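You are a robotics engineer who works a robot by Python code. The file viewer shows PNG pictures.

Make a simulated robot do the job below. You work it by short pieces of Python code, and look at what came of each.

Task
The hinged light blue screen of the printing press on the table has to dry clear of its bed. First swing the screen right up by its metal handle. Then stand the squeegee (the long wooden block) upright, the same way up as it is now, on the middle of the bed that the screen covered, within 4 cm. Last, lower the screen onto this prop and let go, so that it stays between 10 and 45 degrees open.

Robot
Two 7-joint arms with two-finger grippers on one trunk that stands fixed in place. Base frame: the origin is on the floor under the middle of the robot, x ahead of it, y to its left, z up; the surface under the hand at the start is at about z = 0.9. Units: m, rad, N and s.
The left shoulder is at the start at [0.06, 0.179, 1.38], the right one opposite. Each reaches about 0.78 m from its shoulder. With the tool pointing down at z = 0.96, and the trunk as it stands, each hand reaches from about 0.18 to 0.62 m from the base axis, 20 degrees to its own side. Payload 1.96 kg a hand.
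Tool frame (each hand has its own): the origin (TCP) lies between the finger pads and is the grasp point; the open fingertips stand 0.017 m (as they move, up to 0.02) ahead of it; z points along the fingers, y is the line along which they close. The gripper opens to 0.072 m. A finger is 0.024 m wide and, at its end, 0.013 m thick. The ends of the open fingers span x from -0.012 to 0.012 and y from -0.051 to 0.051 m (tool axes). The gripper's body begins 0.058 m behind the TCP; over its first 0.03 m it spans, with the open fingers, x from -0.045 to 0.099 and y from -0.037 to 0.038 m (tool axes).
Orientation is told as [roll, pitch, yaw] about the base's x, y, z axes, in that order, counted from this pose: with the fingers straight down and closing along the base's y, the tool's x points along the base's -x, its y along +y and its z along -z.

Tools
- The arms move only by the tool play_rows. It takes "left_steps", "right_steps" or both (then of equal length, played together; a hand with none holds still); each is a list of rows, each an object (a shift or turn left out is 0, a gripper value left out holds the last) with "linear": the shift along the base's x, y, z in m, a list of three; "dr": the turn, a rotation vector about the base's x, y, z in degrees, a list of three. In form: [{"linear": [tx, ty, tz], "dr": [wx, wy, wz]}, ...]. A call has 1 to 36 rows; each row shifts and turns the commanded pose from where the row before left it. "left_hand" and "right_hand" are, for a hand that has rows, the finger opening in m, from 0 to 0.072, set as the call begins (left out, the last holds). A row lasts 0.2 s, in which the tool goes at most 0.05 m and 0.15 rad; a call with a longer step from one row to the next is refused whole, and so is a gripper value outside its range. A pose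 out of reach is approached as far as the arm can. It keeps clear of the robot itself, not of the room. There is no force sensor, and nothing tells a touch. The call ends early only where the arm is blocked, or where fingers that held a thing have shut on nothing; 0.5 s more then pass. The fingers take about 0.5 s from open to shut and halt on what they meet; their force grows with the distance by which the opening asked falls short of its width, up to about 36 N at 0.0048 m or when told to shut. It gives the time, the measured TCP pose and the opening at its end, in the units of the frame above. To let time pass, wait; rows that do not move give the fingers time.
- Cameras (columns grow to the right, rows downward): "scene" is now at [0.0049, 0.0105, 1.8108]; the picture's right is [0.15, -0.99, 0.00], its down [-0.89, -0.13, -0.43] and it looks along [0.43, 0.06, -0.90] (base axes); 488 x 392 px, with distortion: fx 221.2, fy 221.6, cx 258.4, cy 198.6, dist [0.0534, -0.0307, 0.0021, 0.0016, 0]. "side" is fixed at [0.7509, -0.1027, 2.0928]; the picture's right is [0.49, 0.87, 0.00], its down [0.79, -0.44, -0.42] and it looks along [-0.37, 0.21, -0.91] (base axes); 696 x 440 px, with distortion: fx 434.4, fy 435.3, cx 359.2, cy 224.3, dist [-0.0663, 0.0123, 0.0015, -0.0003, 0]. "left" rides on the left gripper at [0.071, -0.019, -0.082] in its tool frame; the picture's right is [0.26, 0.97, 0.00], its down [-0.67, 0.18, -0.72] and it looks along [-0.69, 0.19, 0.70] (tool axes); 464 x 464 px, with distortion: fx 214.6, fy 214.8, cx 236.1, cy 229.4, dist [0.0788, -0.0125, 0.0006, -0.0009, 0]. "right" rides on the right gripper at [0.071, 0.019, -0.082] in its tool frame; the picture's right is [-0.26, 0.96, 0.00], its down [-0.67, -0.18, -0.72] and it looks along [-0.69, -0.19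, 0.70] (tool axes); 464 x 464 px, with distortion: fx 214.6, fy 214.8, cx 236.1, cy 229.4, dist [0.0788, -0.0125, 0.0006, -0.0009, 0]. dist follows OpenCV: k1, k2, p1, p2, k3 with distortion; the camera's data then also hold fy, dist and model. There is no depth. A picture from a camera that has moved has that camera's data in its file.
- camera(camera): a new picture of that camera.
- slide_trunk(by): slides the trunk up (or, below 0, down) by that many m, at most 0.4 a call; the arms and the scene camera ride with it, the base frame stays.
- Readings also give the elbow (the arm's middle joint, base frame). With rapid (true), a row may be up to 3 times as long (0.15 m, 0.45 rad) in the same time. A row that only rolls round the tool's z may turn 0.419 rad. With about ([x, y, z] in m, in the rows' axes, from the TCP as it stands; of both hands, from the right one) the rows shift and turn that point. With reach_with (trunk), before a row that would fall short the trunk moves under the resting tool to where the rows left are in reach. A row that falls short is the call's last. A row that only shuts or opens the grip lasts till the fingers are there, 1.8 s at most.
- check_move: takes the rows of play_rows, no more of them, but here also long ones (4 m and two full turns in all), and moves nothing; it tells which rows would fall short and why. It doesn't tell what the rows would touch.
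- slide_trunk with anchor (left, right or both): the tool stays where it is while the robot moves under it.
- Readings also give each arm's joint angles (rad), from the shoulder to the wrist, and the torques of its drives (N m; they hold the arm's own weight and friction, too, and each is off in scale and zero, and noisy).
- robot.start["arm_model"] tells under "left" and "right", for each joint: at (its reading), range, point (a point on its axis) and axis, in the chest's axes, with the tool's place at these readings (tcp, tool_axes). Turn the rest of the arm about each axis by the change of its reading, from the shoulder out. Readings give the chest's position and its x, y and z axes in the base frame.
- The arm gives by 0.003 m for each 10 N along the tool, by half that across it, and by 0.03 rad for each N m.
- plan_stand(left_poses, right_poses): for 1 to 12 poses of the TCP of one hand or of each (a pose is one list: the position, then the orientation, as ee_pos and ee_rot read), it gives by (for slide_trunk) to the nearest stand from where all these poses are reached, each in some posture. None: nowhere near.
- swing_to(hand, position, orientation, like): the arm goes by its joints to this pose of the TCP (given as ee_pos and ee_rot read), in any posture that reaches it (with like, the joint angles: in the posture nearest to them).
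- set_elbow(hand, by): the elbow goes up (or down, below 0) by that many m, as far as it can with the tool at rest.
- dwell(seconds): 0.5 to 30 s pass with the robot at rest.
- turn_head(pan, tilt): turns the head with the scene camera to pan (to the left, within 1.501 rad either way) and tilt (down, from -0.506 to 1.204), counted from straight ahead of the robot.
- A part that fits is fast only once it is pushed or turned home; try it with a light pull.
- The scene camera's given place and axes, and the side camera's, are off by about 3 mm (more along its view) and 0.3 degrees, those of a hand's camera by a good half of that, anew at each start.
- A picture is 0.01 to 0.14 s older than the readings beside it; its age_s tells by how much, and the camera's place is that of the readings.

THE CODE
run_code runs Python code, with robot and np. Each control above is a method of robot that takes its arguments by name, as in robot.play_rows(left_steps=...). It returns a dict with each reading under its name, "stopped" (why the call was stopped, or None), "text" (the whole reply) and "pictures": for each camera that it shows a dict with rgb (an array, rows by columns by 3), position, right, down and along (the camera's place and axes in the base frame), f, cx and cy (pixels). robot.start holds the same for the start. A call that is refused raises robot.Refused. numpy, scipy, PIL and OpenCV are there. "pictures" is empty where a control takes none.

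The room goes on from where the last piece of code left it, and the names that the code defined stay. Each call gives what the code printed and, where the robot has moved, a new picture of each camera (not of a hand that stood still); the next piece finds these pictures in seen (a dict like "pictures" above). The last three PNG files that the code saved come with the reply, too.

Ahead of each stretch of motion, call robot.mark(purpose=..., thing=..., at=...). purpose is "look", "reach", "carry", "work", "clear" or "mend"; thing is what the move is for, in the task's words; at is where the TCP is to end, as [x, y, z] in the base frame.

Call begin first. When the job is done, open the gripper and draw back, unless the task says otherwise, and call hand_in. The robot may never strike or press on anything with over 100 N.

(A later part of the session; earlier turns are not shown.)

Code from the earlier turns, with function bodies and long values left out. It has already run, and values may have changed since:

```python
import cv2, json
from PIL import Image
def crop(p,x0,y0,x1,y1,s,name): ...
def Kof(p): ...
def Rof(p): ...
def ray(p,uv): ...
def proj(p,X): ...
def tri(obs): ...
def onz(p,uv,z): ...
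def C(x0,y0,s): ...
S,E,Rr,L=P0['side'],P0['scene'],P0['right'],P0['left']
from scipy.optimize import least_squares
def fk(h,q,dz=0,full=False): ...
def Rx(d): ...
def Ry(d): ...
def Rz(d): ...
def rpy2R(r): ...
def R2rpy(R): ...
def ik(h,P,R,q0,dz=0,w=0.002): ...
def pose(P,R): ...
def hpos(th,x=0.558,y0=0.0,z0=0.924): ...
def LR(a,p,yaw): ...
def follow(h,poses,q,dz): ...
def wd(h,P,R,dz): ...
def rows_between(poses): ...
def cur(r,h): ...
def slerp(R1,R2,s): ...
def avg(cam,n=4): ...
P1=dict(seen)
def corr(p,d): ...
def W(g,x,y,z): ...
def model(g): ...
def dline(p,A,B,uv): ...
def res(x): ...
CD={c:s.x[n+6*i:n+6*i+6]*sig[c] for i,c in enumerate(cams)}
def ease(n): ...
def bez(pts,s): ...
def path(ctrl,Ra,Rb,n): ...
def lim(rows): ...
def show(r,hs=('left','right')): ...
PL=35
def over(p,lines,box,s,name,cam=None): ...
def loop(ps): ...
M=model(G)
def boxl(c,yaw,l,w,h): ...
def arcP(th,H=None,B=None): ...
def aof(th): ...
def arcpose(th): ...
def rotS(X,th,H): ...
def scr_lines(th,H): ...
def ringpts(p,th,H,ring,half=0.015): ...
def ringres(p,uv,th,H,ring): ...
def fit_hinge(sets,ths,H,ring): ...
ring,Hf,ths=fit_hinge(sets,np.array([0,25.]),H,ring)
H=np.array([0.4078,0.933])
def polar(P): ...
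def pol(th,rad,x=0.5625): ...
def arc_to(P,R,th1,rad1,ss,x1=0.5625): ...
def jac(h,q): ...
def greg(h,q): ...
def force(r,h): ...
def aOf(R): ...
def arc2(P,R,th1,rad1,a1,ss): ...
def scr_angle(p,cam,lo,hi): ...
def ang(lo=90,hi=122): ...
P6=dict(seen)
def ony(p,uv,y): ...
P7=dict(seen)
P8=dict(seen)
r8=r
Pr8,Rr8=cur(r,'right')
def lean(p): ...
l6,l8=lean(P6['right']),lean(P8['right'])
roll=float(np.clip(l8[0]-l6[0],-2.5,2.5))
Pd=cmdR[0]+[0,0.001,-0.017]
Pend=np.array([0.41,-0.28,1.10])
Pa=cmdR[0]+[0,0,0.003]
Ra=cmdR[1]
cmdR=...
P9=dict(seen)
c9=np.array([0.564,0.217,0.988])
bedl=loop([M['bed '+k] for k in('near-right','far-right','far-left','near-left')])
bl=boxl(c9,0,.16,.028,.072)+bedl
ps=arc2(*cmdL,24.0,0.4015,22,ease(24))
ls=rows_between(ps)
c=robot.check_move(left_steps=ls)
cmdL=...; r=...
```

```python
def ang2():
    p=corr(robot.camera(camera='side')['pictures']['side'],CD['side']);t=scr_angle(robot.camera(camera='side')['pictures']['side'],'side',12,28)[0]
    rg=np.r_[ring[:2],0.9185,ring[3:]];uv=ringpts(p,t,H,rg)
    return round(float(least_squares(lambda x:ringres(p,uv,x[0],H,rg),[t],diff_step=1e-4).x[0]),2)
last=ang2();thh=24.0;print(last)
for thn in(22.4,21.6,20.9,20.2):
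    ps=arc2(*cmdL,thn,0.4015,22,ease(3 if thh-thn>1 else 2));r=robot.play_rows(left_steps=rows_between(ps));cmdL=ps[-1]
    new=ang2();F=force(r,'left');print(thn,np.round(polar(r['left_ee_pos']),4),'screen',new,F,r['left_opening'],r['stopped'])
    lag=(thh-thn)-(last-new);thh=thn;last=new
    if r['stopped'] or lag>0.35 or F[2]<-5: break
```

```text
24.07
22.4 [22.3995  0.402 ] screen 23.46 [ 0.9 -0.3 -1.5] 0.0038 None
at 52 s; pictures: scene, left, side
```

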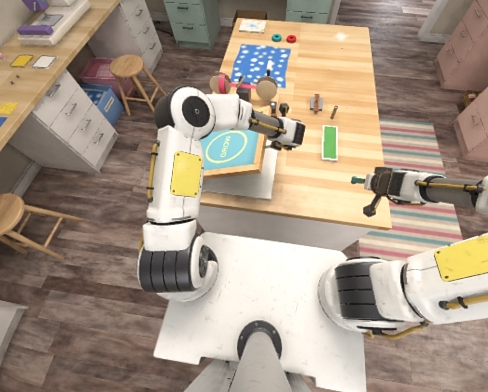

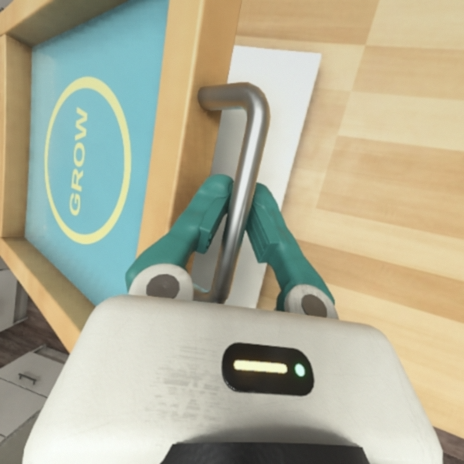

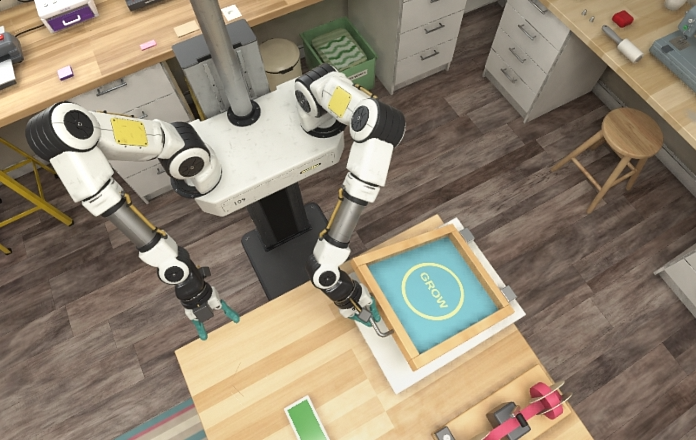

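```python
PeL=np.array([0.55,-0.09,1.135]);u=Rx(22)@np.array([0,0,-1.])
Pc=pol(23.3,0.404);Rc=cmdL[1]
ps=[(Pc-u*d,Rc) for d in(0,0.005,0.016,0.031)]
ps+=[(bez([Pc-u*0.031,Pc-u*0.07,PeL],s),LR(22+9*s,PL,180)) for s in(0.22,0.44,0.64,0.81,0.93,1)]
ls=rows_between(ps);first=rows_between([cmdL,(Pc,Rc)])
c=robot.check_move(left_steps=first+ls);print(c['text'],lim(ls))
if c['text'].startswith('every'):
    robot.mark(purpose='clear',thing='metal handle of the screen',at=[float(x) for x in PeL])
    r=robot.play_rows(left_steps=first+[{}],left_hand=0.022);show(r,['left']);t=ang2();print(t,polar(r['left_ee_pos']))
    if r['left_opening']>0.019 and abs(t-23.46)<0.25:
        r=robot.play_rows(left_steps=ls);cmdL=ps[-1];show(r);print(ang2())
```

```text
every row is in reach (np.float64(0.026419449723831007), np.float64(0.0345575191894878))
t 52.7 stopped None chest [0.0021, -0.0016, 1.2801]
left [0.5622, 0.0363, 1.0936] [-0.456, 0.561, 2.887] 0.0218 q [0.169, 0.981, 0.846, 1.681, 1.407, -1.07, 1.403] tau [-0.59, -13.69, 4.0, -3.18, -0.69, -0.37, -0.03]
23.46 (np.float64(23.37889977185814), np.float64(0.40472782212247277))
t 55.6 stopped None chest [0.0022, -0.0017, 1.2797]
left [0.5514, -0.0885, 1.1346] [-0.632, 0.514, 2.801] 0.0218 q [-0.255, 1.115, 0.845, 1.234, 1.529, -1.412, 1.218] tau [-0.04, -15.79, 3.69, -3.71, -0.78, -0.35, -0.03]
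right [0.4084, -0.28, 1.1019] [0.055, -0.575, -0.028] 0.0657 q [1.442, 0.536, 1.058, 2.44, 1.016, -0.154, -1.599] tau [-0.05, -6.47, 3.23, -3.43, -0.05, 0.02, 0.06]
23.46
at 56 s; pictures: scene, left, side
```

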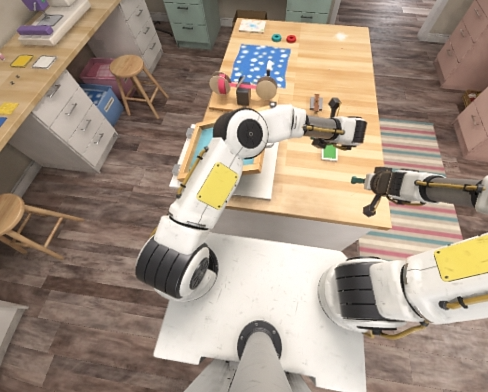

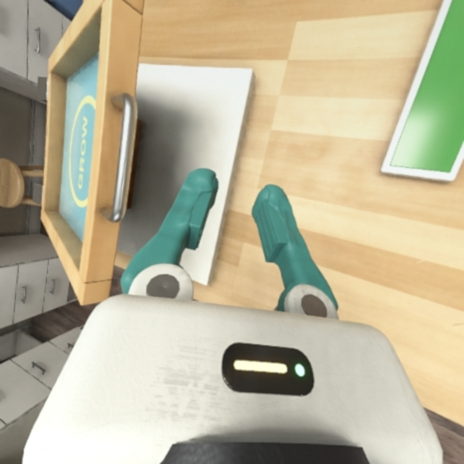

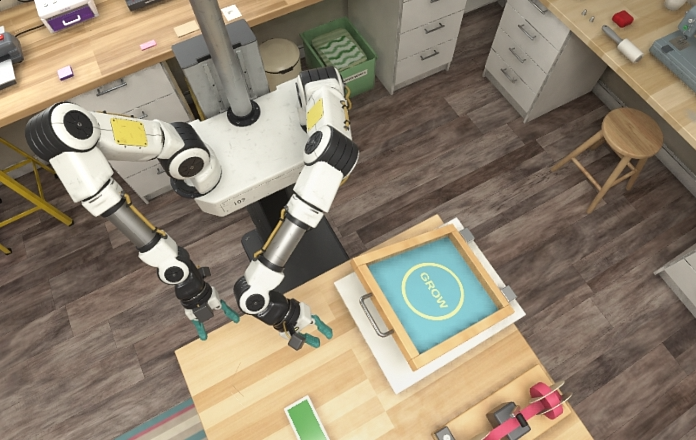

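```python
PA=dict(seen);p=dict(PA['left']);p['rgb']=(255*(p['rgb']/255.)**0.5).astype(np.uint8)
over(p,boxl(np.array([0.565,0.2185,0.989]),0,.16,.027,.073)+bedl,(70,50,270,300),4,'a.png','left')
Pf=cmdL[0]+[-0.02,-0.01,0.07]
robot.mark(purpose='clear',thing='screen',at=[float(x) for x in Pf])
r=robot.play_rows(left_steps=rows_between(path([cmdL[0],Pf],cmdL[1],cmdL[1],4)),left_hand=0.072);show(r,['left'])
r=robot.dwell(seconds=3);print(ang2())
pf=robot.camera(camera='side')['pictures']['side'];pe=robot.camera(camera='scene')['pictures']['scene']
Image.fromarray(np.hstack([S['rgb'][190:,260:620],pf['rgb'][190:,260:620]])).resize((1440,500),Image.BICUBIC).save('b.png')
Image.fromarray(np.hstack([P1['scene']['rgb'][10:230,170:400],pe['rgb'][10:230,170:400]])).resize((1380,660),Image.BICUBIC).save('c.png')
```

```text
t 56.8 stopped None chest [0.0019, -0.0016, 1.2797]
left [0.5285, -0.0983, 1.205] [-0.633, 0.512, 2.795] 0.0716 q [-0.241, 0.972, 0.92, 1.285, 1.611, -1.506, 1.161] tau [-0.85, -14.45, 3.55, -3.97, -0.78, -0.44, -0.07]
23.46
at 60 s; pictures: scene, left, side, a.png, b.png, c.png
```

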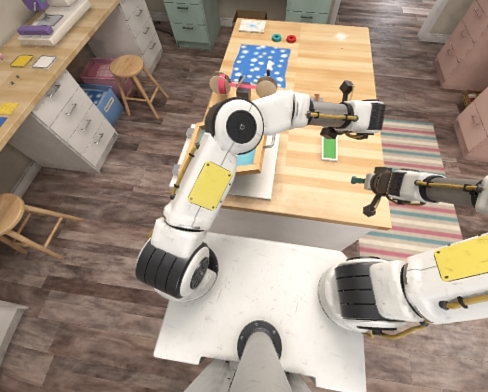

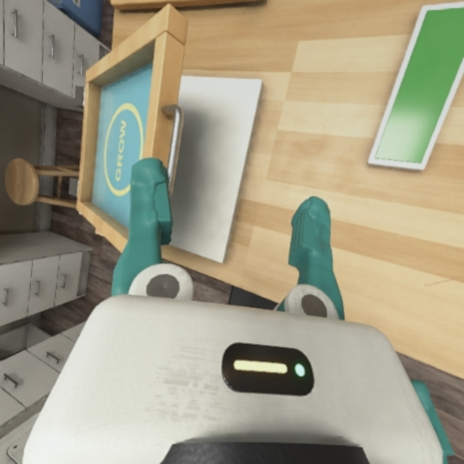

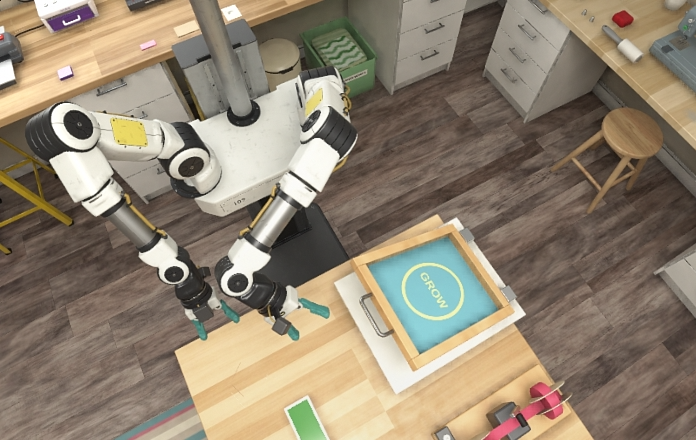

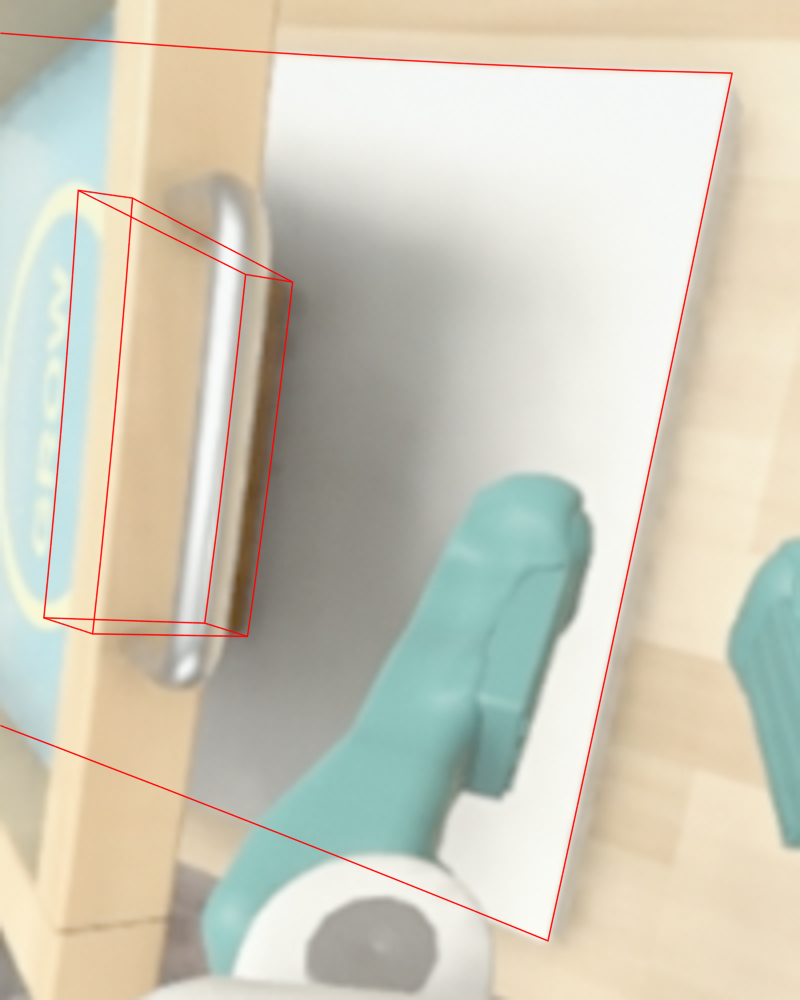

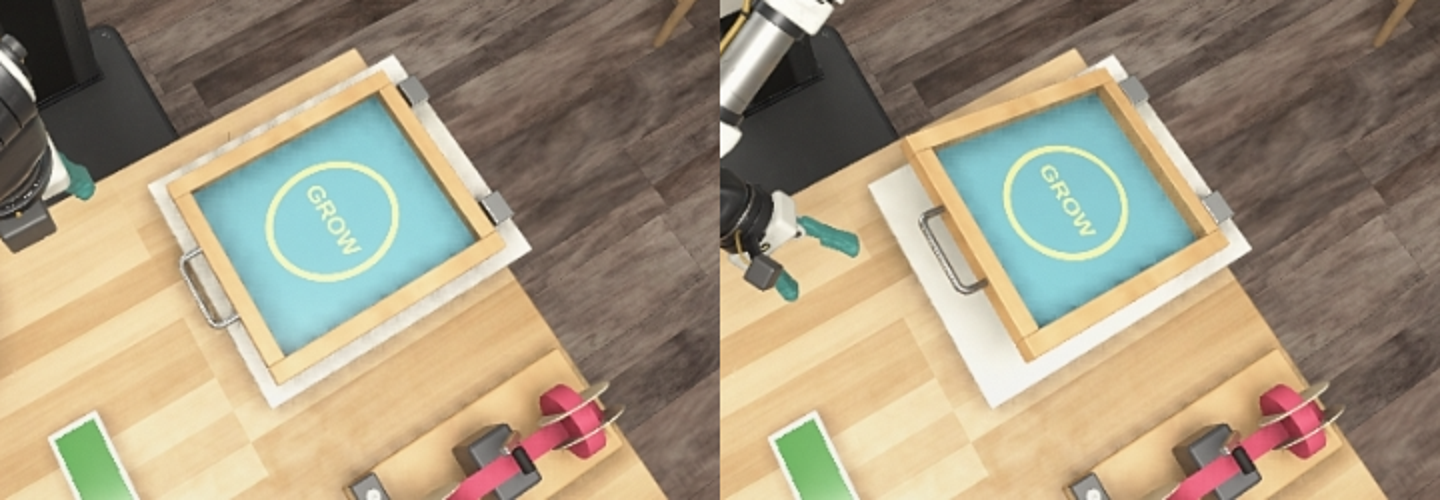

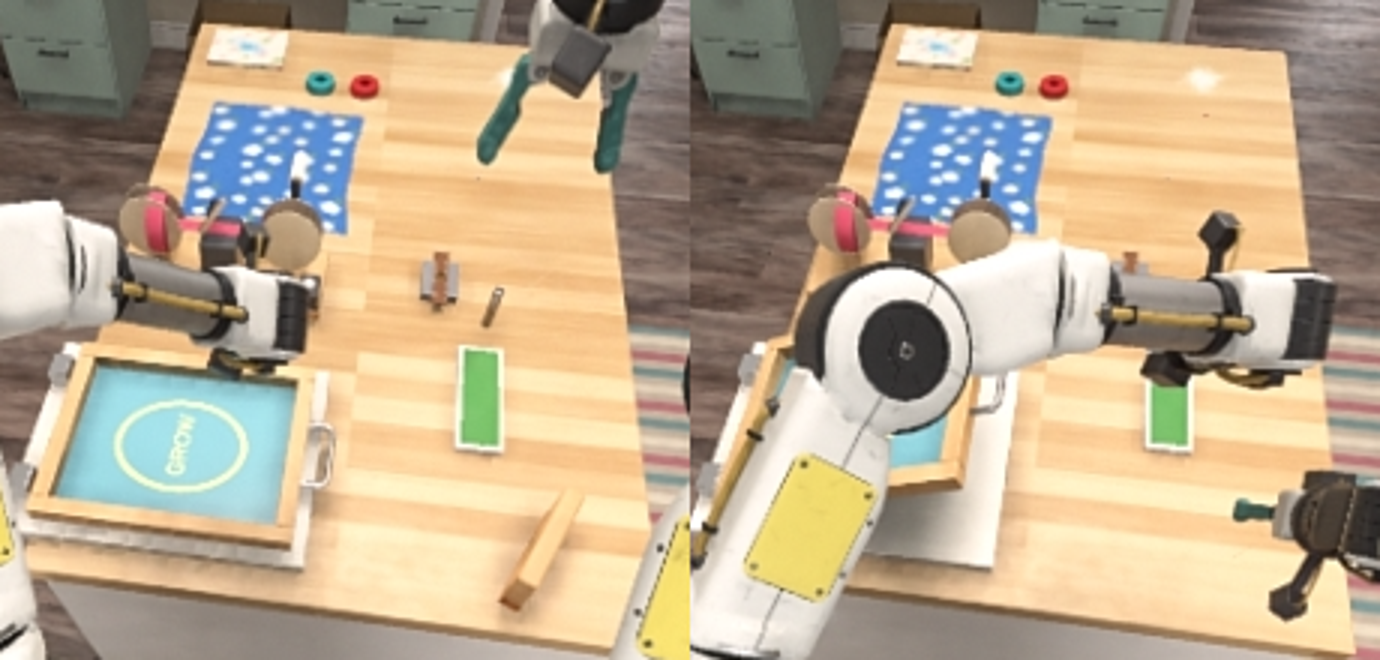

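Request:
hand_in()

```text
Handed in.
```

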